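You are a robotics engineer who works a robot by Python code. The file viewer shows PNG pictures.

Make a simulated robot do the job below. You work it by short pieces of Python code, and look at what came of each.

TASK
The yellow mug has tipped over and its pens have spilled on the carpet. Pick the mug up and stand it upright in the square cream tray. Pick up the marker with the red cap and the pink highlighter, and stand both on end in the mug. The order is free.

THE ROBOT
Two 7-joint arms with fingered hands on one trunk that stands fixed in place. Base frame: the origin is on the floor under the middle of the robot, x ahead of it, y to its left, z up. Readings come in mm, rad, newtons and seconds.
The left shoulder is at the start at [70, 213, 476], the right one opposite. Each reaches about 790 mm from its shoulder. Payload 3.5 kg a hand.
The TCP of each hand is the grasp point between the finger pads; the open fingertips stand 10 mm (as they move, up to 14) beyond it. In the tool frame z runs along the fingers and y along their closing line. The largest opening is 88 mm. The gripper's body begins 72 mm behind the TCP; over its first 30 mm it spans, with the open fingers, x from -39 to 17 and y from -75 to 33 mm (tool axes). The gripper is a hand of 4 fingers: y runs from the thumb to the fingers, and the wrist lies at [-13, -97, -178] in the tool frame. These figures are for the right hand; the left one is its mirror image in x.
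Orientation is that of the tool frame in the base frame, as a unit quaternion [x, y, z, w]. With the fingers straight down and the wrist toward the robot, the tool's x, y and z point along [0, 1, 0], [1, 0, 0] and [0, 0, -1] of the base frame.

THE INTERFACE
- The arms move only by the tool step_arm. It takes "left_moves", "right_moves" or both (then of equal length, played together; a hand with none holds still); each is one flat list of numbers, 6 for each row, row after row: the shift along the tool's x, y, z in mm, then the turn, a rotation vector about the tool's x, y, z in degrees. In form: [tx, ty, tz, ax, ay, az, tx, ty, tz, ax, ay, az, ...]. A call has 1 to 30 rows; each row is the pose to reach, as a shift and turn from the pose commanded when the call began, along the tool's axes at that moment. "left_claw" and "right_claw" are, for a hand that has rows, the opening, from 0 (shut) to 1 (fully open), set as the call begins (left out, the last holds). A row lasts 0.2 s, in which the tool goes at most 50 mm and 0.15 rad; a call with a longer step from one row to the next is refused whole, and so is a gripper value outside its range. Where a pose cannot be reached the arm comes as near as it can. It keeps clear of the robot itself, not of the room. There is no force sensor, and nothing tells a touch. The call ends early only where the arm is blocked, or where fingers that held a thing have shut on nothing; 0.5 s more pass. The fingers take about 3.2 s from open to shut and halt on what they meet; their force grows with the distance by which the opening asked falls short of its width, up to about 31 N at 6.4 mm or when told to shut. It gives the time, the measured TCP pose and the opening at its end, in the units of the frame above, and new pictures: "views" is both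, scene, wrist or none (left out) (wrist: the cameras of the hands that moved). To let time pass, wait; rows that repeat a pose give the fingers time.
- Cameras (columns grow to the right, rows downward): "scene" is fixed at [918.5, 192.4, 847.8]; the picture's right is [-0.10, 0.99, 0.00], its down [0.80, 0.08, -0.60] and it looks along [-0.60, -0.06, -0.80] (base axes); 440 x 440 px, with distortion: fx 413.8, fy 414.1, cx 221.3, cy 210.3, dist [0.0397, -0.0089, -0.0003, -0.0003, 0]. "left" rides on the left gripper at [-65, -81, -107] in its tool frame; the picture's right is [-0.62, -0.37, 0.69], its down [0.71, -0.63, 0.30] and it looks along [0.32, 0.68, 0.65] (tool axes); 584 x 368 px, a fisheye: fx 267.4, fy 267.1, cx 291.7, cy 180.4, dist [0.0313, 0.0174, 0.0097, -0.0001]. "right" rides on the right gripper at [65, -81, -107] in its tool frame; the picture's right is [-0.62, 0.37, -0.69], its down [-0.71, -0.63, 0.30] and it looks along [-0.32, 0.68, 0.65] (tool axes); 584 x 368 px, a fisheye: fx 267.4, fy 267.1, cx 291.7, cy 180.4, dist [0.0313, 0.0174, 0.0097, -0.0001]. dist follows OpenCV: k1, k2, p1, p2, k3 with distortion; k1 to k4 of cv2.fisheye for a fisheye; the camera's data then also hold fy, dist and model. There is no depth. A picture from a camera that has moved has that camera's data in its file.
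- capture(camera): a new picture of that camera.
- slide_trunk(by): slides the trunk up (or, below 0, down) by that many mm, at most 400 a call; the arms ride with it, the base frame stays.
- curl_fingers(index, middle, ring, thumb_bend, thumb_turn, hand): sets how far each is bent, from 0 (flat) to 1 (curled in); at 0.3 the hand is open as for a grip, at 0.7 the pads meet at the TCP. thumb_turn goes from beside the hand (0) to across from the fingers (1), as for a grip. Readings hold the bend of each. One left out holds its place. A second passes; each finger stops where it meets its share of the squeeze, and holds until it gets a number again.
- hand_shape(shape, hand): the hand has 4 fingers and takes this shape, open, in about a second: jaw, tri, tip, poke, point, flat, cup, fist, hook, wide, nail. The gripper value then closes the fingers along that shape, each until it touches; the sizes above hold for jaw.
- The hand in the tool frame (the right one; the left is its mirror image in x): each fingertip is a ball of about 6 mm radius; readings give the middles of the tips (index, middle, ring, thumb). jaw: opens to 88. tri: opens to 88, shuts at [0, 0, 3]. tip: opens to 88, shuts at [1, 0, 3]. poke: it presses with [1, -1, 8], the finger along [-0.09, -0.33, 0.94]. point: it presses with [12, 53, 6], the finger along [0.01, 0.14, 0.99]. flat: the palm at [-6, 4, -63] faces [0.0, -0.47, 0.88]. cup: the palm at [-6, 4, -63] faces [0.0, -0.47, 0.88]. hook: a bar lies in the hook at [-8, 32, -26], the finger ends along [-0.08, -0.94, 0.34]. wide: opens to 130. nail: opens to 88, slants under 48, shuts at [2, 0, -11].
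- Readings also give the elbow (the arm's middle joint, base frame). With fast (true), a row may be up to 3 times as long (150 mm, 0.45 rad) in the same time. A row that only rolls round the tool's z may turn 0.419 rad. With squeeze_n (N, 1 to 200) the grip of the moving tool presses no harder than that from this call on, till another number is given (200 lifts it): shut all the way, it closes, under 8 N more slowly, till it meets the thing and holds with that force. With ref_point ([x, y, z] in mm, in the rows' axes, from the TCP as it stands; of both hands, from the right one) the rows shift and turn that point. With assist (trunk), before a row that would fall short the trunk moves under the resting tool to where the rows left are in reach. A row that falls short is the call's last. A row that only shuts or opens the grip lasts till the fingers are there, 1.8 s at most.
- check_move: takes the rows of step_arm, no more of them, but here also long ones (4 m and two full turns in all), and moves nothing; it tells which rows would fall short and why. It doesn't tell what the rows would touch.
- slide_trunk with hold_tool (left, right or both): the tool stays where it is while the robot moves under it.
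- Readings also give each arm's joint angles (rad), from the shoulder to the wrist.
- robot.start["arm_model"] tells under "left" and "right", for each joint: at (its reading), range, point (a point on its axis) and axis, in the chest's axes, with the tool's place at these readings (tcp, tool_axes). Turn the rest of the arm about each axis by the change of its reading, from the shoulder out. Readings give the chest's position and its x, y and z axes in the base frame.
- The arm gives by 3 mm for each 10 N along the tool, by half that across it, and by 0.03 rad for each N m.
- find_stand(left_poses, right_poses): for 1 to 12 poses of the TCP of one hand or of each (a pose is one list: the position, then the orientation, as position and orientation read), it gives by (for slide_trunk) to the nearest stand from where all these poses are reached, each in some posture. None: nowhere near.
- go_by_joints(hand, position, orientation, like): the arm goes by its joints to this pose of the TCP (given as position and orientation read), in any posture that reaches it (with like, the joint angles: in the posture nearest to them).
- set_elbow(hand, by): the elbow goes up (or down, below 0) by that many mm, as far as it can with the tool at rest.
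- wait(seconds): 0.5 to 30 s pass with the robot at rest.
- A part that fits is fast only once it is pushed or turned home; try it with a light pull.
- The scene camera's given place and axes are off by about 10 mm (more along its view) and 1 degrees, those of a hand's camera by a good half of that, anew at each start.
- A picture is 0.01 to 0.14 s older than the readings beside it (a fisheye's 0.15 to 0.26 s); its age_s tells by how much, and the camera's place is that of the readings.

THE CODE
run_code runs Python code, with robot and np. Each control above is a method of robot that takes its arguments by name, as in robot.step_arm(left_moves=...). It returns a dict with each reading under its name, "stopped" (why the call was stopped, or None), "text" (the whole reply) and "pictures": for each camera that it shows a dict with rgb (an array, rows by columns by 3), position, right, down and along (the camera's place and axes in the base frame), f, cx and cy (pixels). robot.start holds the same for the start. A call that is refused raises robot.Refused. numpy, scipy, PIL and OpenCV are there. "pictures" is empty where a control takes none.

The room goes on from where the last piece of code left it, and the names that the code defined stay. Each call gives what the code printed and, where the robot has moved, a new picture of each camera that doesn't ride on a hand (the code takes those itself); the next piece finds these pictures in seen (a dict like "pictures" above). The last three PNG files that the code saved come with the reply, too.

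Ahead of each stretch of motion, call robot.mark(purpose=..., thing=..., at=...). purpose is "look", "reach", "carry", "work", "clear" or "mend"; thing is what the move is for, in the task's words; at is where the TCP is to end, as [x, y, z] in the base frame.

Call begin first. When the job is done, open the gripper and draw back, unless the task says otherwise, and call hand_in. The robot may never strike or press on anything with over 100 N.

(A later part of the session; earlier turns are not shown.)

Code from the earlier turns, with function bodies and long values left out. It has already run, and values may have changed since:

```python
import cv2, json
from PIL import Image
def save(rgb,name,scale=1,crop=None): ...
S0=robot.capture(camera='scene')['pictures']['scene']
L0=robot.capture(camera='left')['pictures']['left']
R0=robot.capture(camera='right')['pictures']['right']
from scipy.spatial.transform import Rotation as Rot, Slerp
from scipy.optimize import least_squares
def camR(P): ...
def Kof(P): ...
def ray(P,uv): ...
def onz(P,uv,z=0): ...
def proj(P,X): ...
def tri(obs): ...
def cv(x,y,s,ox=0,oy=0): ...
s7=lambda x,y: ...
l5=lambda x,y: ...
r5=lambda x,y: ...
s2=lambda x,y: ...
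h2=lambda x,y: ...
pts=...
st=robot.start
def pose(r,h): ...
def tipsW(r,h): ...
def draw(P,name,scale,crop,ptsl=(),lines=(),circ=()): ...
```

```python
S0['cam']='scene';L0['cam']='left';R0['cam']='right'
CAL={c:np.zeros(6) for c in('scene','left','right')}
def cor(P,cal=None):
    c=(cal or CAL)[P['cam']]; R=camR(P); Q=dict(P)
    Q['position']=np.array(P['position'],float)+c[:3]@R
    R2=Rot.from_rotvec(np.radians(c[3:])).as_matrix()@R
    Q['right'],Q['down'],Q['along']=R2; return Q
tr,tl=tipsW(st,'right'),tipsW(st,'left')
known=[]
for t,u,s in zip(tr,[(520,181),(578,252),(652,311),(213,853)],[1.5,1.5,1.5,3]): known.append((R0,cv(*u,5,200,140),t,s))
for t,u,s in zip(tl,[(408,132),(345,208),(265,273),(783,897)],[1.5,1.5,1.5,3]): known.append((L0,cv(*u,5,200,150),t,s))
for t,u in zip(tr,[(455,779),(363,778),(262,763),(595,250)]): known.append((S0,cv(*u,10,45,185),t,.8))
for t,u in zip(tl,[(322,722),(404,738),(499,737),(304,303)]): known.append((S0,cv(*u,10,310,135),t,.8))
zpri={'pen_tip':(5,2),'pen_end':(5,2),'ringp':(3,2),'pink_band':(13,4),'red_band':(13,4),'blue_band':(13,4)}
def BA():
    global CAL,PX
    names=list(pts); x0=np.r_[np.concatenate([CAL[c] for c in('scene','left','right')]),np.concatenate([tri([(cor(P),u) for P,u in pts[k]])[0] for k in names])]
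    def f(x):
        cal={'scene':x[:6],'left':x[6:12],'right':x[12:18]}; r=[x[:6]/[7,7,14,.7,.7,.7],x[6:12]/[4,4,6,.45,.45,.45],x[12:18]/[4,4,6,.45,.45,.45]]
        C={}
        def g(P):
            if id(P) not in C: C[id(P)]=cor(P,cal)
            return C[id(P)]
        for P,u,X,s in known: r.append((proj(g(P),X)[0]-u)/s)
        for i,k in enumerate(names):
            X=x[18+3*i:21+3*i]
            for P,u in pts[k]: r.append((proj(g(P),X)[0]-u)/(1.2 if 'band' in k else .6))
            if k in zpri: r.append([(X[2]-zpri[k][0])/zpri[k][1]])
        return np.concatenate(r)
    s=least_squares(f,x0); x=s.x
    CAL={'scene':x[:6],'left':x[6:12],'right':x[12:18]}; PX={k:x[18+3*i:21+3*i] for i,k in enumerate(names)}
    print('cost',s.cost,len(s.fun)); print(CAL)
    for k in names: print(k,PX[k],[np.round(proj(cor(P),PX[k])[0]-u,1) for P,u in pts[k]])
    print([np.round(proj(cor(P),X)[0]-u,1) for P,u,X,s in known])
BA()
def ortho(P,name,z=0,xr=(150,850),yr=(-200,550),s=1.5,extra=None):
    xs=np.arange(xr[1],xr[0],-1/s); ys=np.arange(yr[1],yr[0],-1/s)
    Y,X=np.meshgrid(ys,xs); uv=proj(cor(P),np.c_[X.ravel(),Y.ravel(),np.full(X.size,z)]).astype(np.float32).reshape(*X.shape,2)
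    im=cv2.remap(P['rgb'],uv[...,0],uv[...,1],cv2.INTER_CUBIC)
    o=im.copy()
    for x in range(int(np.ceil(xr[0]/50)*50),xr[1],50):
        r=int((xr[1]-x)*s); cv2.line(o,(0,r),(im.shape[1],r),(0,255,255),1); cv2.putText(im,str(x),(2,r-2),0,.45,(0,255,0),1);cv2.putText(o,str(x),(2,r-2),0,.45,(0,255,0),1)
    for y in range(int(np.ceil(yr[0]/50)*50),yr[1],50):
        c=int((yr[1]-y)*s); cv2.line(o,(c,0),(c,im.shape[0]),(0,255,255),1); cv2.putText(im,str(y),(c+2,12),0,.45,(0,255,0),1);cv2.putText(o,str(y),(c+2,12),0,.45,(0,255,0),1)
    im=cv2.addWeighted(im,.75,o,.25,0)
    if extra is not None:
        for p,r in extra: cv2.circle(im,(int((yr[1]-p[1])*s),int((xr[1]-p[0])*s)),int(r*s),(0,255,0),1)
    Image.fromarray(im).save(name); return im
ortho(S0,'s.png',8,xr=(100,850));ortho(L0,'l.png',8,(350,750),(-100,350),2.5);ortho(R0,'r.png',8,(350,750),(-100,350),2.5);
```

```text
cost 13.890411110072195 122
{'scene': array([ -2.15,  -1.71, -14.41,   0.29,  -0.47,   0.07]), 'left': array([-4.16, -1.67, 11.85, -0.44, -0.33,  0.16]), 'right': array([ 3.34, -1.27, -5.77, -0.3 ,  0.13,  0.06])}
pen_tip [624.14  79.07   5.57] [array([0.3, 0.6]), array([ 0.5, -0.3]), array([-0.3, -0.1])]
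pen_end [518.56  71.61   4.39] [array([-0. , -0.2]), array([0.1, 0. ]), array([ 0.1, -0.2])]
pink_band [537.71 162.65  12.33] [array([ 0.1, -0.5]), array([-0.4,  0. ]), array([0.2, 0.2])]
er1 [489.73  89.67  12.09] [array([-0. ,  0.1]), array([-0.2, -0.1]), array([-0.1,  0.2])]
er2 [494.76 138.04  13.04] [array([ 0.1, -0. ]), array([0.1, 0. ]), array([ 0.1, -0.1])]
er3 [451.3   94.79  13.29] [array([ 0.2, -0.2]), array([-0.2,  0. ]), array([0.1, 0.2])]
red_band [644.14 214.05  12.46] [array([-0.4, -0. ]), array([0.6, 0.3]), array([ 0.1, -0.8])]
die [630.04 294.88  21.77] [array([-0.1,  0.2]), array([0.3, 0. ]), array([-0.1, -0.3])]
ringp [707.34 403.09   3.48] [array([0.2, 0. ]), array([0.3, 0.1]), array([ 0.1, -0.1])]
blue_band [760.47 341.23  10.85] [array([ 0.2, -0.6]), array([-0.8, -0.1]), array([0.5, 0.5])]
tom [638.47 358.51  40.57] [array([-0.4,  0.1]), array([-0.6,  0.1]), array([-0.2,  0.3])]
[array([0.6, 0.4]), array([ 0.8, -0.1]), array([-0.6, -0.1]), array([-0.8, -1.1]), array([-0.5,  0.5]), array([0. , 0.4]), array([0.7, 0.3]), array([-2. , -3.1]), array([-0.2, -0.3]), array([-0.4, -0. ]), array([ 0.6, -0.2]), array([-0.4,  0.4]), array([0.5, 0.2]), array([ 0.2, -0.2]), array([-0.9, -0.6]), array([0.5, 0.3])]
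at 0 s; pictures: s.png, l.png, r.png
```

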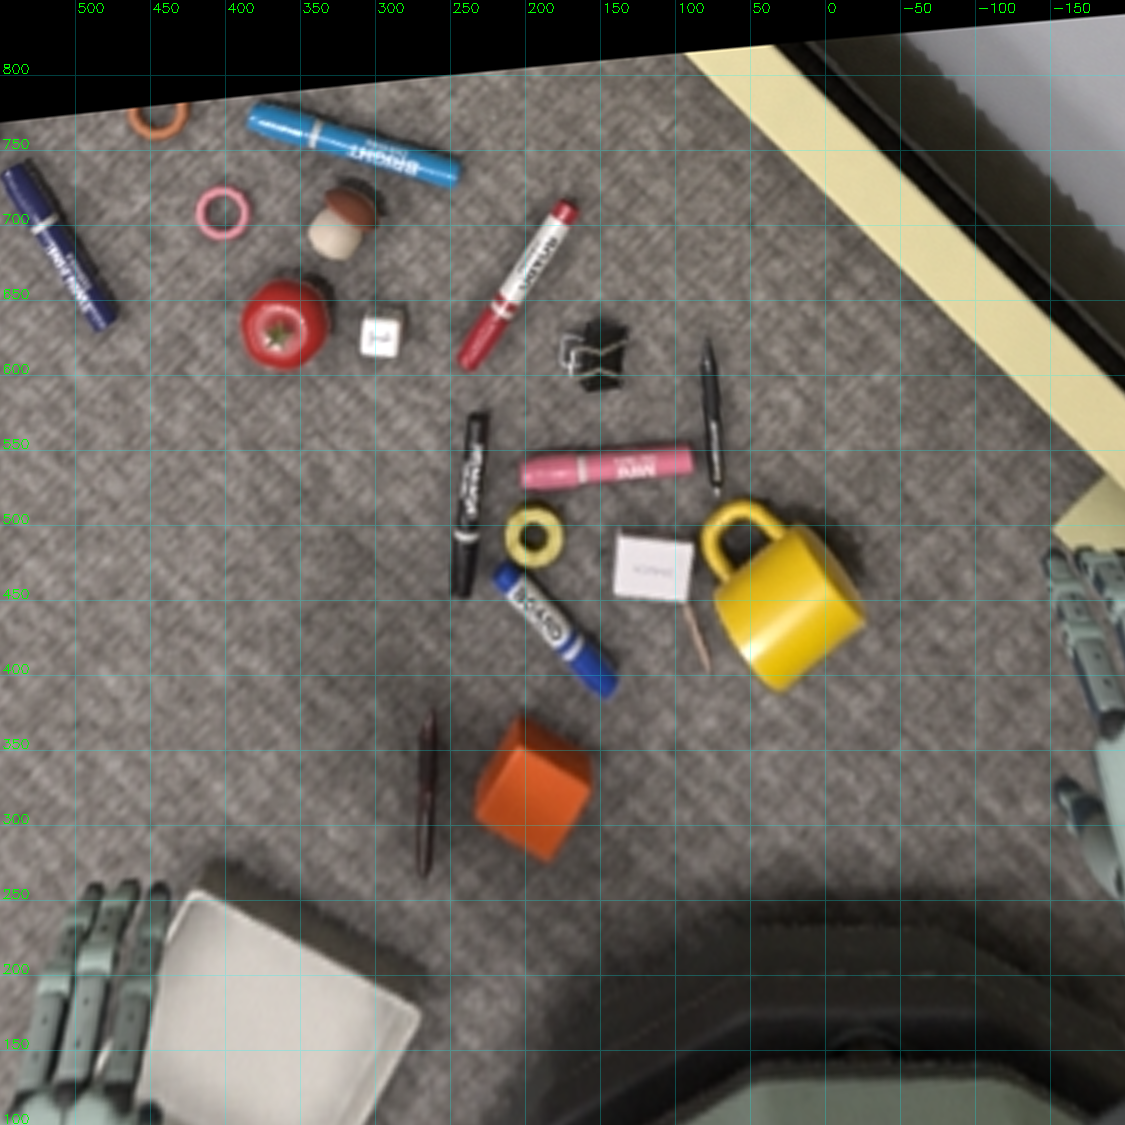

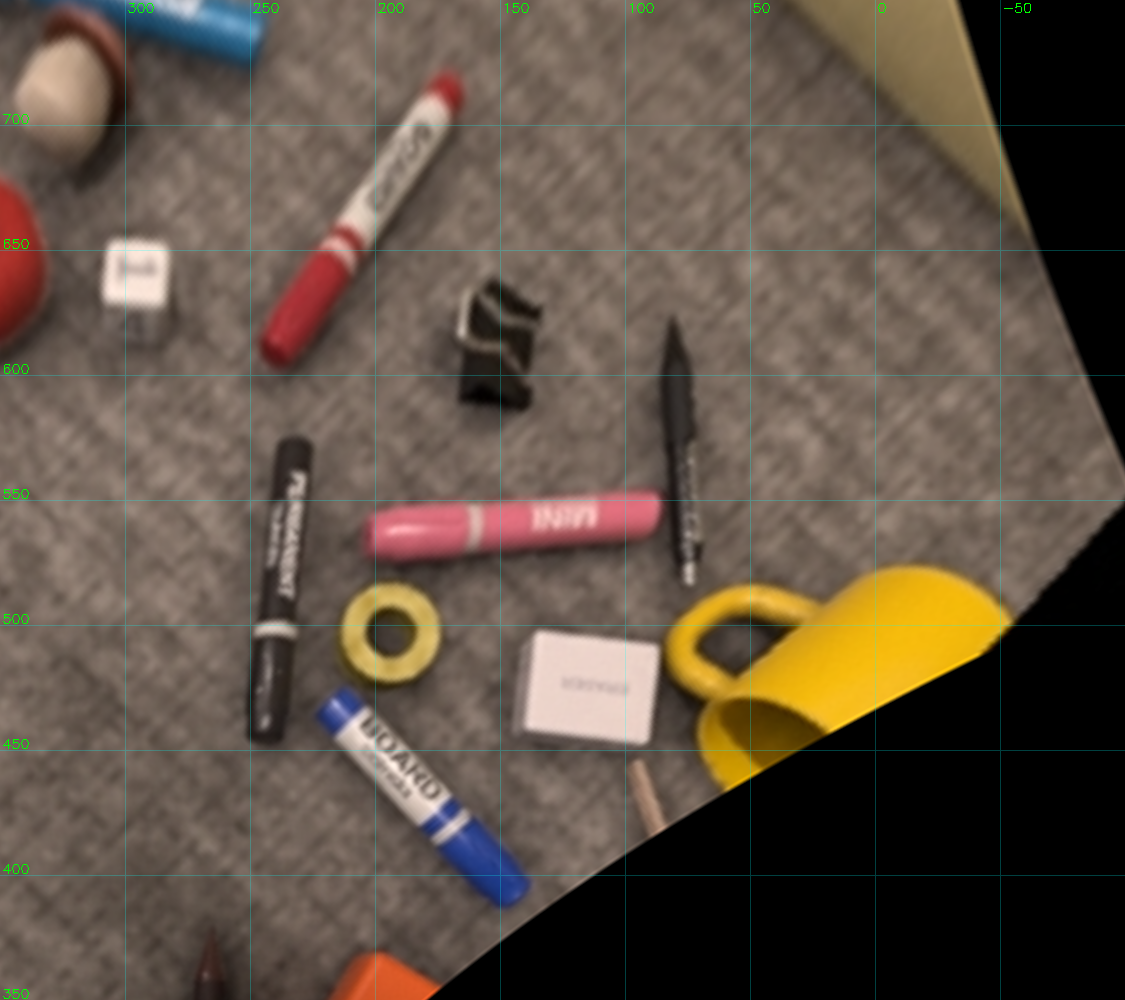

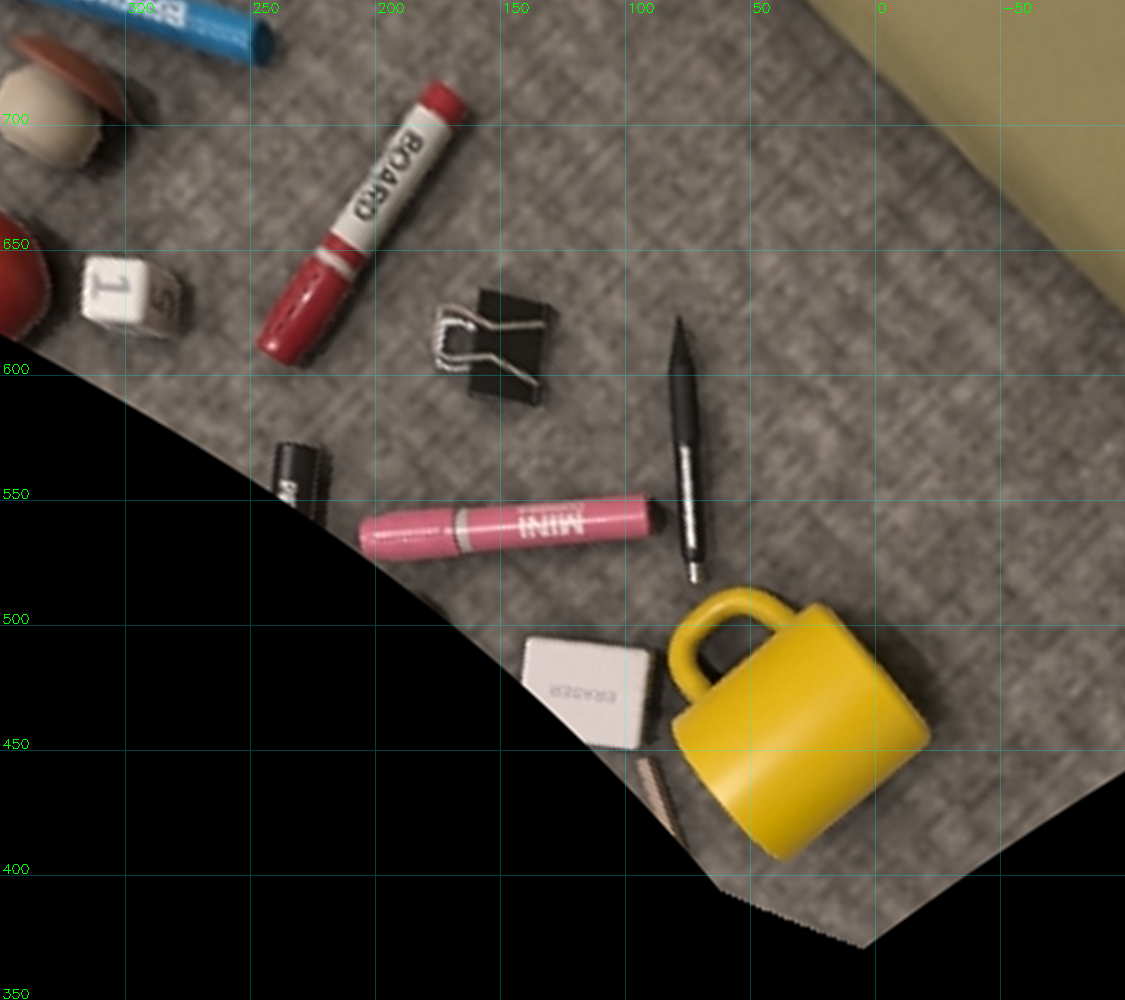

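```python
def cyl(c,a,r,L,n=72):
    a=np.array(a,float)/np.linalg.norm(a); u=np.cross(a,[0,0,1.]) if abs(a[2])<.9 else np.cross(a,[1.,0,0]); u/=np.linalg.norm(u); v=np.cross(a,u)
    t=np.linspace(0,2*np.pi,n); ring=r*(np.outer(np.cos(t),u)+np.outer(np.sin(t),v))
    return [np.array(c)+a*L/2+ring,np.array(c)-a*L/2+ring]
def hulld(P,X,uvs):
    h=cv2.convexHull((proj(cor(P),X)*100).astype(np.float32))
    return [cv2.pointPolygonTest(h,(float(u[0]*100),float(u[1]*100)),True)/100 for u in uvs]
sil=[(R0,[r5(*u) for u in[(140,606),(270,611),(395,617),(421,670),(426,760),(426,850),(390,896),(270,899),(140,901),(99,850),(93,760),(101,670)]]),
(S0,[s7(*u) for u in[(160,346),(220,313),(280,280),(350,303),(385,355),(408,405),(320,497),(180,515),(145,455),(127,405)]]),
(L0,[l5(*u) for u in[(850,150),(890,118),(940,98),(834,220),(855,320),(900,436),(950,456)]])]
def f(x):
    X=np.vstack(cyl([x[0],x[1],x[5]],[np.cos(x[2]),np.sin(x[2]),0],x[3],x[4]))
    return np.r_[np.concatenate([hulld(P,X,u) for P,u in sil]),(x[5]-x[3])/3]
s=least_squares(f,[461,29,2.25,32,72,32],diff_step=1e-3); print(s.x,np.degrees(s.x[2]),s.fun)
mx=s.x; rings=cyl([mx[0],mx[1],mx[5]],[np.cos(mx[2]),np.sin(mx[2]),0],mx[3],mx[4])
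draw(cor(R0),'r.png',6,(0,220,130,350),lines=rings);draw(cor(L0),'l.png',6,(464,10,584,130),lines=rings);draw(cor(S0),'s.png',10,(135,225,215,305),lines=rings)
s8=lambda x,y:cv(x,y,8,260,120)
for z in (25,30,35,40):
    c=onz(cor(S0),[s8(115,478),s8(345,187),s8(585,708),s8(750,450)],z); print(z,c[:,:2].tolist(),np.linalg.norm(c[0]-c[1]),np.linalg.norm(c[0]-c[2]),(c[1]+c[2])/2)
print(onz(cor(S0),[s8(112,530),s8(558,752),s8(345,250)],1))
print('wall base',onz(cor(R0),[h2(370,20),h2(362,200),h2(371,450),h2(405,660)],0))
for z in(200,225,250,275): print(z,onz(cor(R0),[h2(572,5),h2(630,220),h2(730,700)],z)[:,:2].round().tolist(),onz(cor(S0),[s2(0,465),s2(210,775),s2(420,1095)],z)[:,:2].round().tolist())
print('foot',onz(cor(S0),[s2(221,678),s2(143,588)],5))
```

```text
[460.82  28.49   2.27  34.09  71.85  32.49] 129.9222506798013 [-0.25 -0.45 -0.4  -0.43 -0.9  -0.38 -0.03  0.01  0.31  0.09 -0.27 -0.18 -0.63 -0.65 -0.67  0.18 -0.12 -0.2   0.52  0.04 -0.01  0.59  0.42  0.86  1.04 -0.37
 -0.45  0.75  0.14 -0.53]
25 [[189.36898217386545, 267.36239688393056], [43.43012483546511, 346.3439577261755], [270.6274553498861, 416.91504575785996], [155.69595042913716, 478.6151429131314]] 165.94046231801096 170.20262703056872 [157.03 381.63  25.  ]
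30 [[193.77800674770265, 266.90522317659213], [48.71267424247094, 345.41403566369456], [274.55010298807247, 415.56271667490694], [160.30652673479926, 476.89350459988145]] 164.94721680885812 169.1838701066537 [161.63 380.49  30.  ]
35 [[198.18703132153985, 266.44804946925376], [53.995223649477, 344.4841136012135], [278.47275062625897, 414.2103875919539], [164.91710304046126, 475.1718662866316]] 163.95397129970502 168.1651131827387 [166.23 379.35  35.  ]
40 [[202.59605589537705, 265.99087576191533], [59.27777305648283, 343.5541915387325], [282.3953982644455, 412.8580585090008], [169.52767934612336, 473.45022797338163]] 162.96072579055217 167.14635625882363 [170.84 378.21  40.  ]
[[191.61 269.02   1.  ]
 [270.59 413.65   1.  ]
 [ 50.59 350.17   1.  ]]
wall base [[1051.55  323.93    0.  ]
 [ 851.11  122.93    0.  ]
 [ 676.13  -49.      0.  ]
 [ 553.8  -175.53    0.  ]]
200 [[1083.0, 153.0], [883.0, -49.0], [614.0, -321.0]] [[419.0, -309.0], [666.0, -61.0], [838.0, 112.0]]
225 [[1017.0, 139.0], [840.0, -40.0], [601.0, -281.0]] [[438.0, -290.0], [676.0, -51.0], [842.0, 115.0]]
250 [[950.0, 125.0], [796.0, -31.0], [588.0, -241.0]] [[458.0, -271.0], [685.0, -42.0], [845.0, 118.0]]
275 [[884.0, 111.0], [753.0, -22.0], [575.0, -202.0]] [[477.0, -252.0], [695.0, -32.0], [848.0, 121.0]]
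foot [[ 495.72 -152.91    5.  ]
 [ 406.41 -256.46    5.  ]]
at 0 s; pictures: r.png, l.png, s.png
```

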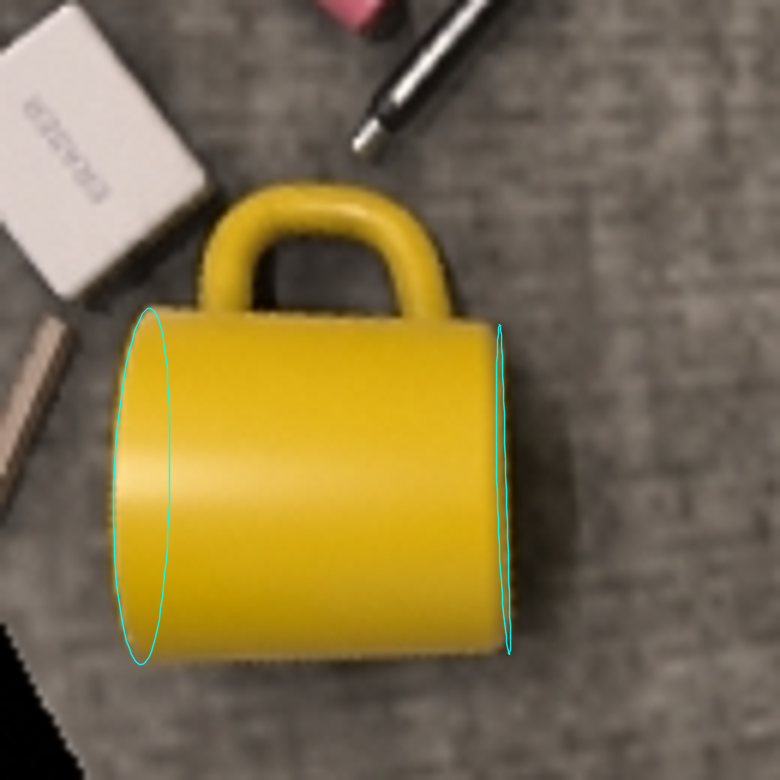

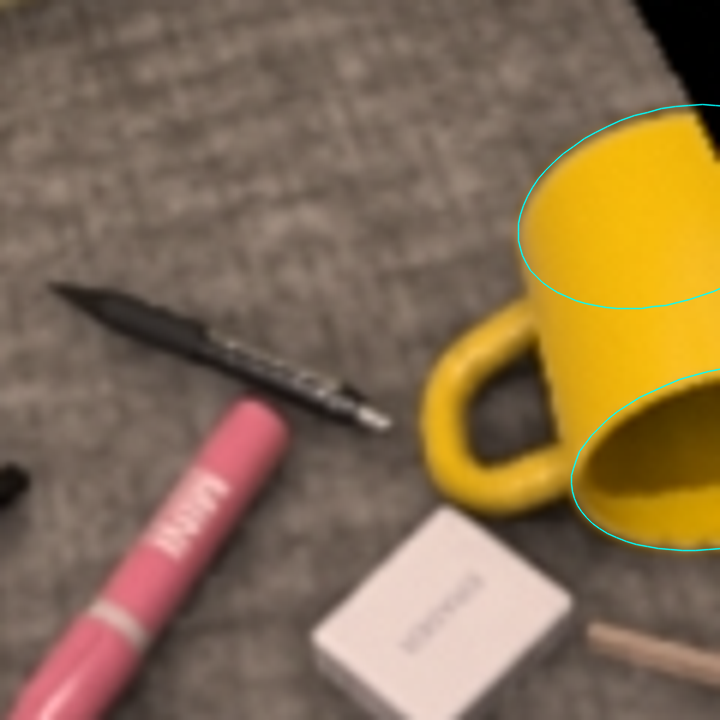

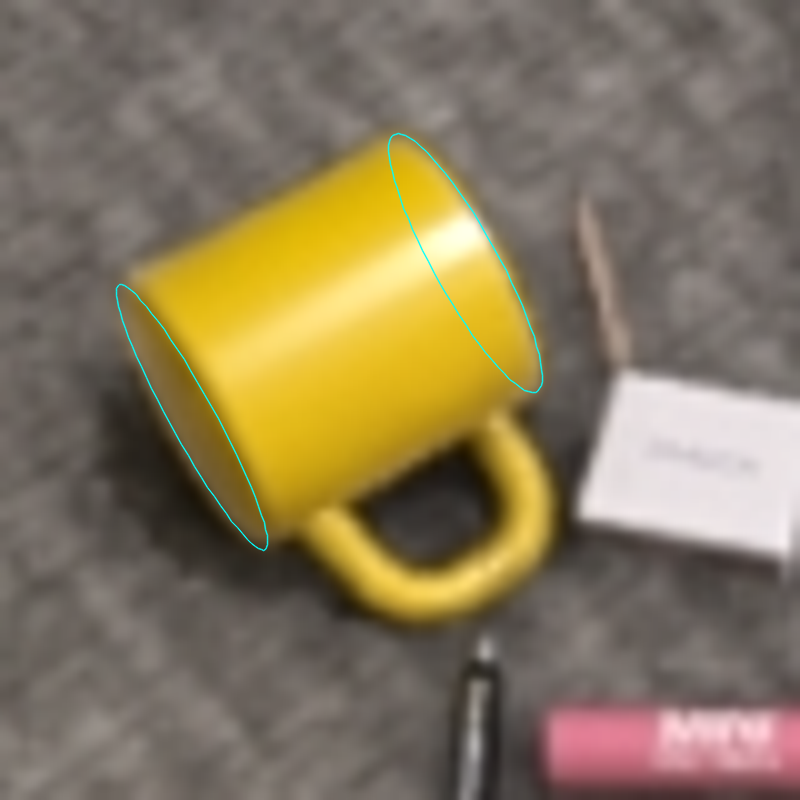

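```python
AM=st['arm_model']['left']; q_at=np.array(AM['at']); rng=np.array(AM['range']); JP=np.array(AM['point']); JA=np.array(AM['axis']); JA/=np.linalg.norm(JA,axis=1,keepdims=True)
CH=np.array(st['chest position']); CA=np.array(st['chest axes']).T
def rodr(a,t):
    K=np.array([[0,-a[2],a[1]],[a[2],0,-a[0]],[-a[1],a[0],0]]); return np.eye(3)+np.sin(t)*K+(1-np.cos(t))*K@K
def fk(q,dz=0):
    R=np.eye(3);t=np.zeros(3);P=[]
    for i in range(7):
        P.append(R@JP[i]+t); Ri=rodr(JA[i],q[i]-q_at[i]); t=R@(JP[i]-Ri@JP[i])+t; R=R@Ri
    o=CH+[0,0,dz]
    return CA@(R@np.array(AM['tcp'])+t)+o, CA@R@np.array(AM['tool_axes']).T, np.array(P)@CA.T+o
print(fk(q_at))
def ik(p,R,q0,dz=0,w=0.5):
    Rm=R.as_matrix(); mid=rng.mean(1); hw=(rng[:,1]-rng[:,0])/2
    def f(q):
        a,b,_=fk(q,dz); return np.r_[a-p,200*Rot.from_matrix(b@Rm.T).as_rotvec(),w*((q-mid)/hw)**4,0.2*w*(q-q0)]
    s=least_squares(f,np.clip(q0,rng[:,0]+1e-3,rng[:,1]-1e-3),bounds=(rng[:,0],rng[:,1]),max_nfev=150)
    return s.x,np.linalg.norm(s.fun[:6])
def ori(yaw,tilt,roll=0):
    # yaw: heading of tool y; tilt>0: hand leans toward its +x side; roll about the lying thing's axis
    R0_=Rot.from_matrix(np.array([[0,1,0],[1,0,0],[0,0,-1.]]).T)
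    return Rot.from_euler('z',yaw,degrees=True)*R0_*Rot.from_euler('x',roll,degrees=True)*Rot.from_euler('y',-tilt,degrees=True)
print(ori(40,45).as_matrix())
for t in (35,45,55):
    q,e=ik(np.array([461,28.5,36]),ori(40,t),q_at); print('pick',t,q,round(e,1),fk(q)[2][3],fk(q)[2][5])
for t in(-45,-35):
  for yaw in range(-30,211,20):
    q,e=ik(np.array([163,380,40]),ori(yaw,t),q_at); print('place',t,yaw,q,round(e,1),fk(q)[2][3].round(),fk(q)[2][5].round())
```

```text
(array([423.24, 367.24, 292.26]), array([[ 0.,  1.,  0.],
       [ 1., -0.,  0.],
       [-0.,  0., -1.]]), array([[ 69.7 , 145.7 , 475.46],
       [ 69.7 , 213.2 , 475.5 ],
       [116.13, 221.87, 550.35],
       [241.04, 262.21, 712.42],
       [289.98, 385.25, 532.36],
       [325.99, 379.8 , 469.85],
       [359.15, 379.86, 426.05]]))
[[-0.45  0.77  0.45]
 [ 0.54  0.64 -0.54]
 [-0.71  0.   -0.71]]
pick 35 [ 1.    0.43  1.17  1.76 -0.07  1.34 -0.39] 0.0 [298.83 311.44 314.96] [314.64  52.25 174.45]
pick 45 [ 1.15  0.32  0.77  1.73 -0.51  1.31 -0.32] 0.0 [323.16 287.14 340.54] [300.28  69.36 152.85]
pick 55 [ 1.23  0.12  0.41  1.65 -0.82  1.35 -0.13] 0.0 [338.44 237.89 352.65] [288.55  83.33 127.7 ]
place -45 -30 [ 2.97  1.8  -1.82  2.01 -1.47  0.24 -3.  ] 39.0 [ 46. 494. 383.] [ 26. 372. 175.]
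place -45 -10 [ 1.12  0.47 -0.04  2.24 -0.    2.01 -0.75] 6.0 [294. 348. 336.] [ 54. 284. 177.]
place -45 10 [ 1.13  0.7   0.16  2.26 -0.29  1.98 -1.07] 0.0 [266. 399. 352.] [ 88. 248. 175.]
place -45 30 [ 0.96  0.98  0.59  2.23 -0.47  2.   -1.41] 0.0 [202. 449. 353.] [138. 230. 175.]
place -45 50 [ 1.33 -0.12  0.1   2.13  1.14  0.25  1.34] 0.0 [347. 175. 377.] [190. 231. 175.]
place -45 70 [1.46 0.02 0.1  2.04 0.96 0.01 1.25] 0.0 [360. 216. 416.] [240. 249. 175.]
place -45 90 [ 1.55  0.13  0.03  1.94  0.78 -0.24  1.24] 0.0 [362. 250. 439.] [280. 283. 175.]
place -45 110 [ 1.59  0.21 -0.08  1.83  0.57 -0.5   1.32] 0.0 [358. 277. 452.] [306. 329. 175.]
place -45 130 [ 1.6   0.32 -0.2   1.74  0.33 -0.71  1.48] 0.0 [349. 311. 457.] [315. 381. 175.]
place -45 150 [ 1.62  0.54 -0.19  1.65  0.25 -0.87  1.61] 0.0 [322. 368. 461.] [305. 433. 175.]
place -45 170 [ 1.65  0.81 -0.09  1.59  0.31 -0.97  1.7 ] 0.0 [274. 428. 463.] [279. 478. 175.]
place -45 190 [ 0.99  0.93  0.06  0.84 -1.47 -1.35 -3.  ] 40.0 [203. 449. 354.] [264. 540. 139.]
place -45 210 [ 1.06  1.   -0.1   1.03 -1.47 -1.04 -3.  ] 31.9 [193. 462. 373.] [208. 553. 149.]
place -35 -30 [ 2.97  1.74 -1.79  2.12 -1.38  0.29 -3.  ] 12.6 [ 50. 499. 399.] [ 35. 364. 193.]
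place -35 -10 [ 2.71  1.85 -1.44  2.2  -1.47  0.53 -3.  ] 20.4 [ 28. 489. 376.] [ 53. 331. 195.]
place -35 10 [ 1.24  0.5  -0.11  2.31 -0.38  1.85 -0.78] 0.0 [303. 358. 364.] [ 84. 273. 193.]
place -35 30 [ 1.19  0.88  0.22  2.3  -0.6   1.84 -1.21] 0.0 [238. 438. 379.] [125. 252. 193.]
place -35 50 [ 1.33 -0.1   0.06  2.23  1.13  0.46  1.52] 0.0 [347. 182. 376.] [171. 247. 193.]
place -35 70 [1.48 0.05 0.09 2.16 0.94 0.23 1.41] 0.0 [361. 227. 421.] [216. 258. 193.]
place -35 90 [ 1.58  0.16  0.03  2.07  0.76 -0.02  1.4 ] 0.0 [362. 259. 451.] [255. 283. 193.]
place -35 110 [ 1.64  0.23 -0.07  1.97  0.56 -0.28  1.47] 0.0 [358. 283. 467.] [282. 320. 193.]
place -35 130 [ 1.67  0.32 -0.18  1.88  0.35 -0.5   1.61] 0.0 [349. 312. 475.] [295. 365. 193.]
place -35 150 [ 1.7   0.51 -0.2   1.8   0.27 -0.66  1.74] 0.0 [326. 363. 481.] [293. 411. 193.]
place -35 170 [ 1.75  0.78 -0.13  1.73  0.33 -0.77  1.84] 0.0 [278. 424. 484.] [274. 453. 193.]
place -35 190 [ 1.19  0.66 -0.53  1.05 -1.47 -0.94 -3.  ] 49.8 [269. 405. 369.] [282. 514. 154.]
place -35 210 [ 1.24  0.73 -0.58  1.24 -1.47 -0.73 -3.  ] 35.0 [260. 421. 384.] [229. 528. 169.]
at 0 s; pictures: none, as the robot has not moved
```

```python
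def P7(p,R): return [float(v) for v in np.r_[p,R.as_quat()]]
def rows_from(p0,R0_,poses):
    out=[]
    for p,R in poses: out+=list(R0_.inv().apply(np.array(p)-p0))+list((R0_.inv()*R).as_rotvec(degrees=True))
    return [float(round(v,3)) for v in out]
cp,cR=pose(st,'left')
for t in (25,35,45,55):
    r=robot.check_move(left_moves=rows_from(cp,cR,[([440,60,160],ori(40,t)),([461,28.5,36],ori(40,t))])); print(t,r['text'])
    print(robot.find_stand(left_poses=[P7([461,28.5,36],ori(40,t))])['text'])
for z in (0,20,100,120,200,220,240): print(z,onz(cor(S0),[s2(365,468),s2(485,475),s2(365,405),s2(490,412),s2(370,297),s2(492,304)],z)[:,:2].round().tolist())
```

```text
25 every row is in reach
left fingertips at the last pose, as now bent (base frame): [[502.0, 57.0, 36.0], [495.0, 67.0, 30.0], [486.0, 77.0, 26.0], [423.0, -3.0, 35.0]]
by: 0.0
35 left hand would fall short: row 2 (row 2: the arm would meet the robot's body; short by 43.0 mm and 0.0 rad; another posture of the arm reaches the last pose; with assist the robot looks for a place from which the rows are in reach)
left fingertips at the last pose, as now bent (base frame): [[502.0, 57.0, 37.0], [496.0, 66.0, 29.0], [488.0, 76.0, 23.0], [423.0, -3.0, 35.0]]
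by: 0.0
45 left hand would fall short: row 2 (row 2: the arm would meet the robot's body; short by 121.0 mm and 0.0 rad; another posture of the arm reaches the last pose; with assist the robot looks for a place from which the rows are in reach)
left fingertips at the last pose, as now bent (base frame): [[502.0, 57.0, 38.0], [497.0, 65.0, 28.0], [489.0, 74.0, 20.0], [423.0, -3.0, 35.0]]
by: 0.0
55 left hand would fall short: row 1, 2 (row 1: the arm would meet the robot's body; short by 17.0 mm and 0.052 rad; no clear posture reaches the last pose from here; it does with the tool turned by [-0.105, 0.122, -0.209] rad about the base axes; with assist the robot looks for a place from which the rows are in reach)
left fingertips at the last pose, as now bent (base frame): [[502.0, 57.0, 39.0], [498.0, 63.0, 27.0], [491.0, 72.0, 17.0], [424.0, -4.0, 35.0]]
by: None
0 [[230.0, -74.0], [226.0, 55.0], [139.0, -93.0], [134.0, 49.0], [-41.0, -124.0], [-44.0, 27.0]]
20 [[246.0, -68.0], [243.0, 59.0], [157.0, -87.0], [153.0, 52.0], [-19.0, -117.0], [-22.0, 31.0]]
100 [[311.0, -44.0], [308.0, 71.0], [230.0, -60.0], [226.0, 65.0], [71.0, -87.0], [68.0, 46.0]]
120 [[327.0, -37.0], [324.0, 74.0], [248.0, -54.0], [245.0, 69.0], [94.0, -80.0], [91.0, 50.0]]
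200 [[392.0, -13.0], [389.0, 87.0], [322.0, -27.0], [318.0, 82.0], [184.0, -51.0], [181.0, 65.0]]
220 [[408.0, -7.0], [405.0, 90.0], [340.0, -21.0], [337.0, 85.0], [206.0, -43.0], [204.0, 69.0]]
240 [[424.0, -0.0], [421.0, 93.0], [358.0, -14.0], [355.0, 88.0], [229.0, -36.0], [226.0, 73.0]]
at 0 s; pictures: scene
```

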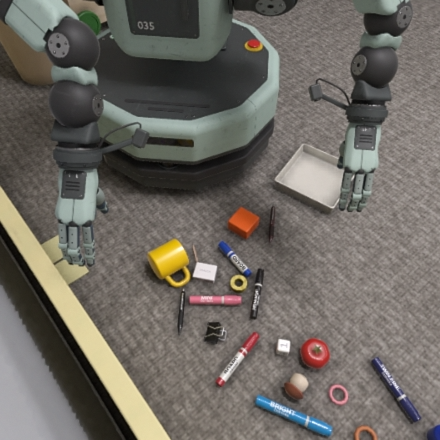

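```python
def family(p,R,dz=0,q0=None):
    Rm=R.as_matrix(); out=[]
    q=ik(p,R,q_at if q0 is None else q0,dz)[0]; qs=q.copy()
    for seq in (np.arange(qs[4],1.47,.2),np.arange(qs[4]-.2,-1.47,-.2)):
        q=qs.copy()
        for v in seq:
            def f(q):
                a,b,_=fk(q,dz); return np.r_[a-p,200*Rot.from_matrix(b@Rm.T).as_rotvec(),100*(q[4]-v)]
            s=least_squares(f,np.clip(q,rng[:,0]+1e-4,rng[:,1]-1e-4),bounds=(rng[:,0],rng[:,1]),max_nfev=60); q=s.x
            if np.linalg.norm(s.fun)<1: out.append(q.copy())
    return sorted(out,key=lambda q:q[4])
for dz in (0,80):
  for t in (40,):
    for q in family(np.array([461,28.5,36]),ori(40,t),dz):
        P=fk(q,dz)[2]; print(dz,t,q,P[3].round(),P[4].round(),P[5].round())
for t in (35,40,45):
  for roll in (-8,0,8):
    r=robot.check_move(left_moves=rows_from(cp,cR,[([475,35,150],ori(40,t,roll)),([461,28.5,80],ori(40,t,roll)),([461,28.5,36],ori(40,t,roll))])); print(t,roll,r['text'])
```

```text
0 40 [ 0.69  0.43  1.34  1.69 -0.92  1.16 -1.28] [242. 311. 254.] [260. 114. 150.] [307.  61. 164.]
0 40 [ 0.9   0.42  1.1   1.72 -0.72  1.26 -0.89] [280. 311. 291.] [279. 128. 163.] [307.  61. 164.]
0 40 [ 1.01  0.41  1.01  1.74 -0.52  1.3  -0.62] [299. 308. 313.] [292. 131. 176.] [307.  61. 164.]
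0 40 [ 1.08  0.39  0.97  1.75 -0.32  1.32 -0.38] [311. 303. 328.] [303. 129. 188.] [307.  61. 164.]
0 40 [ 1.14  0.37  0.94  1.76 -0.12  1.32 -0.16] [320. 297. 341.] [313. 124. 200.] [307.  61. 164.]
0 40 [1.18 0.34 0.93 1.76 0.08 1.33 0.06] [328. 288. 351.] [321. 116. 210.] [307.  61. 164.]
0 40 [1.22 0.29 0.91 1.75 0.28 1.32 0.27] [336. 277. 361.] [327. 105. 218.] [307.  61. 164.]
0 40 [1.26 0.24 0.89 1.74 0.48 1.3  0.51] [343. 261. 370.] [331.  91. 226.] [307.  61. 164.]
0 40 [1.31 0.16 0.84 1.72 0.68 1.27 0.77] [350. 238. 381.] [332.  73. 231.] [307.  61. 164.]
0 40 [1.38 0.01 0.72 1.69 0.88 1.19 1.12] [355. 197. 398.] [326.  50. 233.] [307.  61. 164.]
80 40 [ 0.69  0.33  1.2   1.37 -0.69  1.03 -0.87] [244. 284. 326.] [269. 122. 175.] [307.  61. 164.]
80 40 [ 0.88  0.29  0.96  1.4  -0.49  1.13 -0.47] [282. 275. 357.] [289. 126. 190.] [307.  61. 164.]
80 40 [ 0.99  0.24  0.83  1.42 -0.29  1.18 -0.18] [302. 262. 378.] [303. 121. 204.] [307.  61. 164.]
80 40 [ 1.06  0.18  0.75  1.43 -0.09  1.19  0.09] [316. 246. 394.] [314. 112. 215.] [307.  61. 164.]
80 40 [1.12 0.11 0.69 1.43 0.11 1.19 0.36] [326. 228. 407.] [320.  99. 225.] [307.  61. 164.]
80 40 [1.17 0.03 0.62 1.42 0.31 1.17 0.63] [332. 204. 418.] [324.  82. 231.] [307.  61. 164.]
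80 40 [ 1.21 -0.09  0.52  1.4   0.51  1.12  0.94] [335. 173. 429.] [322.  62. 235.] [307.  61. 164.]
80 40 [ 1.24 -0.3   0.31  1.36  0.71  1.    1.37] [326. 119. 439.] [310.  37. 232.] [307.  61. 164.]
35 -8 left hand would fall short: row 2, 3 (row 2: the arm would meet the robot's body; short by 30.0 mm and 0.0 rad; no clear posture reaches the last pose from here; it does with the tool turned by [-0.122, 0.175, -0.157] rad about the base axes; with assist the robot looks for a place from which the rows are in reach)
left fingertips at the last pose, as now bent (base frame): [[502.0, 56.0, 44.0], [496.0, 66.0, 36.0], [489.0, 77.0, 30.0], [424.0, -3.0, 28.0]]
35 0 every row is in reach
left fingertips at the last pose, as now bent (base frame): [[502.0, 57.0, 37.0], [496.0, 66.0, 29.0], [488.0, 76.0, 23.0], [423.0, -3.0, 35.0]]
35 8 every row is in reach
left fingertips at the last pose, as now bent (base frame): [[502.0, 57.0, 31.0], [495.0, 65.0, 22.0], [486.0, 74.0, 16.0], [424.0, -3.0, 42.0]]
40 -8 left hand would fall short: row 2, 3 (row 2: the arm would meet the robot's body; short by 48.0 mm and 0.0 rad; no clear posture reaches the last pose from here; it does with the tool turned by [-0.105, 0.175, -0.175] rad about the base axes; with assist the robot looks for a place from which the rows are in reach)
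left fingertips at the last pose, as now bent (base frame): [[502.0, 56.0, 45.0], [497.0, 66.0, 35.0], [490.0, 76.0, 29.0], [424.0, -3.0, 28.0]]
40 0 left hand would fall short: row 2 (row 2: the arm would meet the robot's body; short by 6.0 mm and 0.0 rad; another posture of the arm reaches the last pose; with assist the robot looks for a place from which the rows are in reach)
left fingertips at the last pose, as now bent (base frame): [[502.0, 57.0, 38.0], [496.0, 65.0, 28.0], [488.0, 75.0, 21.0], [423.0, -3.0, 35.0]]
40 8 every row is in reach
left fingertips at the last pose, as now bent (base frame): [[502.0, 57.0, 31.0], [495.0, 64.0, 21.0], [486.0, 73.0, 15.0], [424.0, -3.0, 42.0]]
45 -8 left hand would fall short: row 2, 3 (row 2: the arm would meet the robot's body; short by 67.0 mm and 0.0 rad; no clear posture reaches the last pose from here; it does with the tool turned by [-0.105, 0.157, -0.175] rad about the base axes; with assist the robot looks for a place from which the rows are in reach)
left fingertips at the last pose, as now bent (base frame): [[501.0, 56.0, 45.0], [497.0, 65.0, 35.0], [491.0, 75.0, 27.0], [424.0, -3.0, 28.0]]
45 0 left hand would fall short: row 2 (row 2: the arm would meet the robot's body; short by 22.0 mm and 0.0 rad; another posture of the arm reaches the last pose; with assist the robot looks for a place from which the rows are in reach)
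left fingertips at the last pose, as now bent (base frame): [[502.0, 57.0, 38.0], [497.0, 65.0, 28.0], [489.0, 74.0, 20.0], [423.0, -3.0, 35.0]]
45 8 every row is in reach
left fingertips at the last pose, as now bent (base frame): [[502.0, 57.0, 31.0], [496.0, 64.0, 21.0], [487.0, 72.0, 13.0], [424.0, -3.0, 42.0]]
at 0 s; pictures: scene
```

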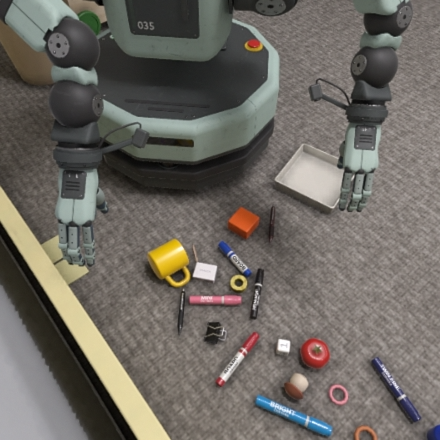

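```python
from scipy.interpolate import PchipInterpolator
CMD=np.array([424.2,366.6,291.1,0,0,0.])   # x y z yaw tilt roll as commanded
def W2P(w): return np.array(w[:3],float),ori(*w[3:6])
def path(ws,v=38,w=0.115,ramp=3,start=None,slow_end=1.0):
    ws=np.array([CMD if start is None else start]+[list(x) for x in ws],float)
    def dist(a,b):
        (p,R),(q,S)=W2P(a),W2P(b); return max(np.linalg.norm(p-q)/v,(R.inv()*S).magnitude()/w,1e-6)
    u=np.r_[0,np.cumsum([dist(a,b) for a,b in zip(ws[:-1],ws[1:])])]
    sp=PchipInterpolator(u,ws); uu=np.linspace(0,u[-1],300); D=sp(uu)
    s=np.r_[0,np.cumsum([dist(a,b) for a,b in zip(D[:-1],D[1:])])]
    n=1
    while True:
        k=np.arange(1,n+1); vel=np.minimum(1,np.minimum(k/ramp,(n+1-k)/(ramp*slow_end)))
        if vel.sum()>=s[-1]: break
        n+=1
    return sp(np.interp(np.cumsum(vel)/vel.sum()*s[-1],s,uu))
def chk(W):
    return robot.check_move(left_moves=rows_from(*W2P(CMD),[W2P(x) for x in W]))['text']
def report(r):
    p,R=pose(r,'left'); cp,cR=W2P(CMD)
    print('stopped',r['stopped'],'t',r['clock'],'pos',p,'err',p-cp,'rot err',(R*cR.inv()).as_rotvec(degrees=True),'width',r['left_width'])
    print('tips',r['left_fingertips'],'bend',r['left_bend']); print('tipsW',tipsW(r,'left').round(1).tolist()); print('q',r['left_joint angles'],'elbow',r['left_elbow'],'chest',r['chest position'],'right',r['right_position'])
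def go(W,**kw):
    global CMD,LAST
    r=robot.step_arm(left_moves=rows_from(*W2P(CMD),[W2P(x) for x in W]),**kw)
    CMD=np.array(W[-1],float); LAST=r; report(r)
    if r['stopped'] or 'short' in r['text']: print(r['text'])
    return r
def cap(c):
    P=robot.capture(camera=c)['pictures'][c]; P['cam']=c; return P
a_m=np.array([np.cos(mx[2]),np.sin(mx[2]),0]); h_m=np.array([a_m[1],-a_m[0],0]); C_m=np.array([460.8,28.5,33.7])
G=C_m+[0,0,4.5]
pre=[G[0]+6,G[1]+2,108,40,35,0]
W=path([[455,150,200,24,22,0],pre]); print(len(W)); print(chk(list(W)+[[*G[:2],80,40,35,0],[*G,40,35,0]]))
for yaw in (90,110,130):
    print(yaw,chk(list(W[::2])+[pre,[*G[:2],80,40,35,0],[*G,40,35,0],[464,30,90,41,31,0],[440,120,140,55,10,0],[370,260,150,75,-20,0],[250,360,135,yaw-8,-48,0],[165,380,90,yaw,-55,0],[165,380,40,yaw,-55,0]]))
```

```text
13
left hand would fall short: row 15 (row 15: the arm would meet the robot's body; short by 35.0 mm and 0.0 rad; another posture of the arm reaches the last pose; with assist the robot looks for a place from which the rows are in reach)
left fingertips at the last pose, as now bent (base frame): [[502.0, 56.0, 40.0], [495.0, 65.0, 31.0], [487.0, 75.0, 25.0], [423.0, -4.0, 38.0]]
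90 left hand would fall short: row 10 (row 10: the arm would meet the robot's body; short by 35.0 mm and 0.0 rad; another posture of the arm reaches the last pose; with assist the robot looks for a place from which the rows are in reach)
left fingertips at the last pose, as now bent (base frame): [[166.0, 429.0, 35.0], [157.0, 430.0, 46.0], [152.0, 430.0, 59.0], [164.0, 330.0, 40.0]]
110 left hand would fall short: row 10 (row 10: the arm would meet the robot's body; short by 35.0 mm and 0.0 rad; another posture of the arm reaches the last pose; with assist the robot looks for a place from which the rows are in reach)
left fingertips at the last pose, as now bent (base frame): [[149.0, 427.0, 35.0], [141.0, 425.0, 46.0], [135.0, 423.0, 59.0], [181.0, 333.0, 40.0]]
130 left hand would fall short: row 10 (row 10: the arm would meet the robot's body; short by 35.0 mm and 0.0 rad; another posture of the arm reaches the last pose; with assist the robot looks for a place from which the rows are in reach)
left fingertips at the last pose, as now bent (base frame): [[134.0, 419.0, 35.0], [127.0, 414.0, 46.0], [123.0, 410.0, 59.0], [196.0, 342.0, 40.0]]
at 0 s; pictures: scene
```

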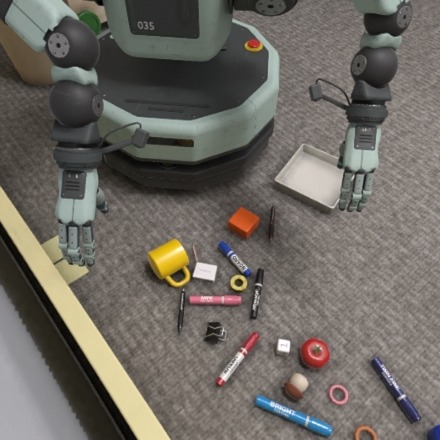

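```python
def ok(W): return chk(W).startswith('every')
def margin(W,t=35):
    out=[]
    for dx in (0,-5,-10,-15,-20):
        if not ok(list(W)+[[G[0]+dx,G[1],80,40,t,0],[G[0]+dx,G[1],60,40,t,0],[G[0]+dx,G[1],G[2],40,t,0]]): break
        out.append(dx)
    return out
cands={
'straight':[pre],
'high':[[470,60,190,38,33,0],pre],
'early':[[450,220,240,30,28,0],[470,60,160,40,35,0],pre],
'tiltlate':[[450,200,220,30,8,0],[470,60,150,40,25,0],pre],
'yawlate':[[450,200,220,8,25,0],[470,60,150,28,35,0],pre],
'out':[[490,220,220,20,18,0],[495,70,150,36,32,0],pre],
'low':[[465,220,170,20,18,0],[480,80,125,36,32,0],pre],
}
for k,c in cands.items():
    W=path(c); print(k,len(W),ok(W),margin(W))
```

```text
straight 13 True [0]
high 14 True [0]
early 15 True []
tiltlate 13 True [0]
yawlate 13 True [0, -5, -10]
out 13 True [0]
low 13 True [0, -5]
at 0 s; pictures: scene
```

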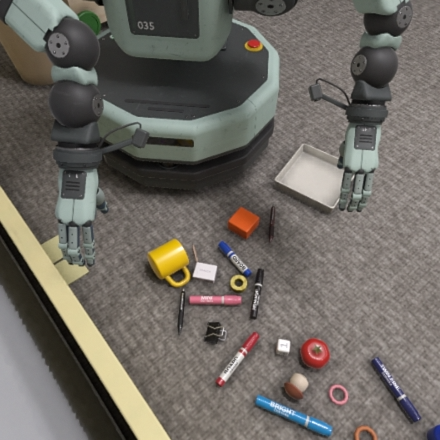

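```python
cands={
'yl2':[[455,200,190,6,24,0],[472,70,135,26,35,0],pre],
'yl3':[[458,200,195,4,22,0],[475,75,135,22,34,0],pre],
}
for k,c in cands.items():
    W=path(c); print(k,len(W),ok(W),margin(W))
W=path(cands['yl2'])
for yaw in (90,110,130):
    print(yaw,chk(list(W)+[[*G[:2],80,40,35,0],[*G,40,35,0],[464,30,90,41,31,0],[440,120,140,55,10,0],[370,260,150,75,-20,0],[250,360,135,yaw-8,-48,0],[165,380,90,yaw,-55,0],[165,380,40,yaw,-55,0]]))
```

```text
yl2 14 True [0, -5, -10]
yl3 14 True [0, -5, -10]
90 every row is in reach
left fingertips at the last pose, as now bent (base frame): [[166.0, 429.0, 35.0], [157.0, 430.0, 46.0], [152.0, 430.0, 59.0], [164.0, 330.0, 40.0]]
110 every row is in reach
left fingertips at the last pose, as now bent (base frame): [[149.0, 427.0, 35.0], [141.0, 425.0, 46.0], [135.0, 423.0, 59.0], [181.0, 333.0, 40.0]]
130 every row is in reach
left fingertips at the last pose, as now bent (base frame): [[134.0, 419.0, 35.0], [127.0, 414.0, 46.0], [123.0, 410.0, 59.0], [196.0, 342.0, 40.0]]
at 0 s; pictures: scene
```

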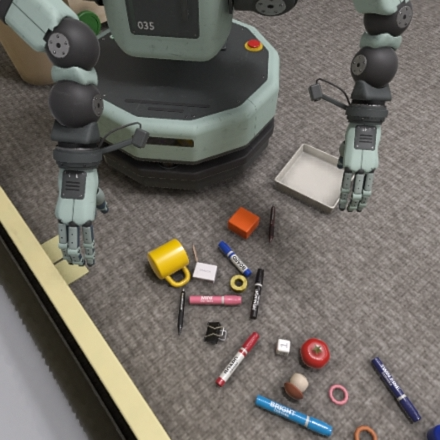

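```python
robot.mark(purpose='reach',thing='yellow mug',at=[float(v) for v in G])
W=path(cands['yl2']); r1=go(W,left_claw=1.0)
S1,L1,R1=cap('scene'),cap('left'),cap('right')
tc=[(t,6) for t in tipsW(r1,'left')]
draw(cor(L1),'l.png',2,(0,0,584,368),lines=rings,circ=tc); draw(cor(R1),'r.png',4,(0,120,250,368),lines=rings,circ=tc); draw(cor(S1),'s.png',2.5,(0,0,440,440),lines=rings,circ=tc)
```

```text
stopped None t 3.5 pos [466.9  30.2 108.4] err [ 0.1 -0.3  0.4] rot err [-0.09 -0.03 -0.13] width 87.6
tips [[-4.4, 49.2, 2.3], [9.3, 49.8, 3.3], [22.6, 49.7, 0.2], [-0.6, -48.6, 1.3]] bend [0.3, 0.3, 0.3, 0.3, 0.97]
tipsW [[507.8, 58.0, 109.0], [501.5, 66.5, 100.3], [493.3, 76.2, 95.2], [430.4, -1.9, 107.7]]
q [1.71, -0.187, 0.646, 1.899, 1.129, 0.881, 1.557] elbow [356.2, 140.7, 490.5] chest [1.4, -0.4, 473.4] right [583.4, -38.9, 307.2]
at 3 s; pictures: scene, l.png, r.png, s.png
```

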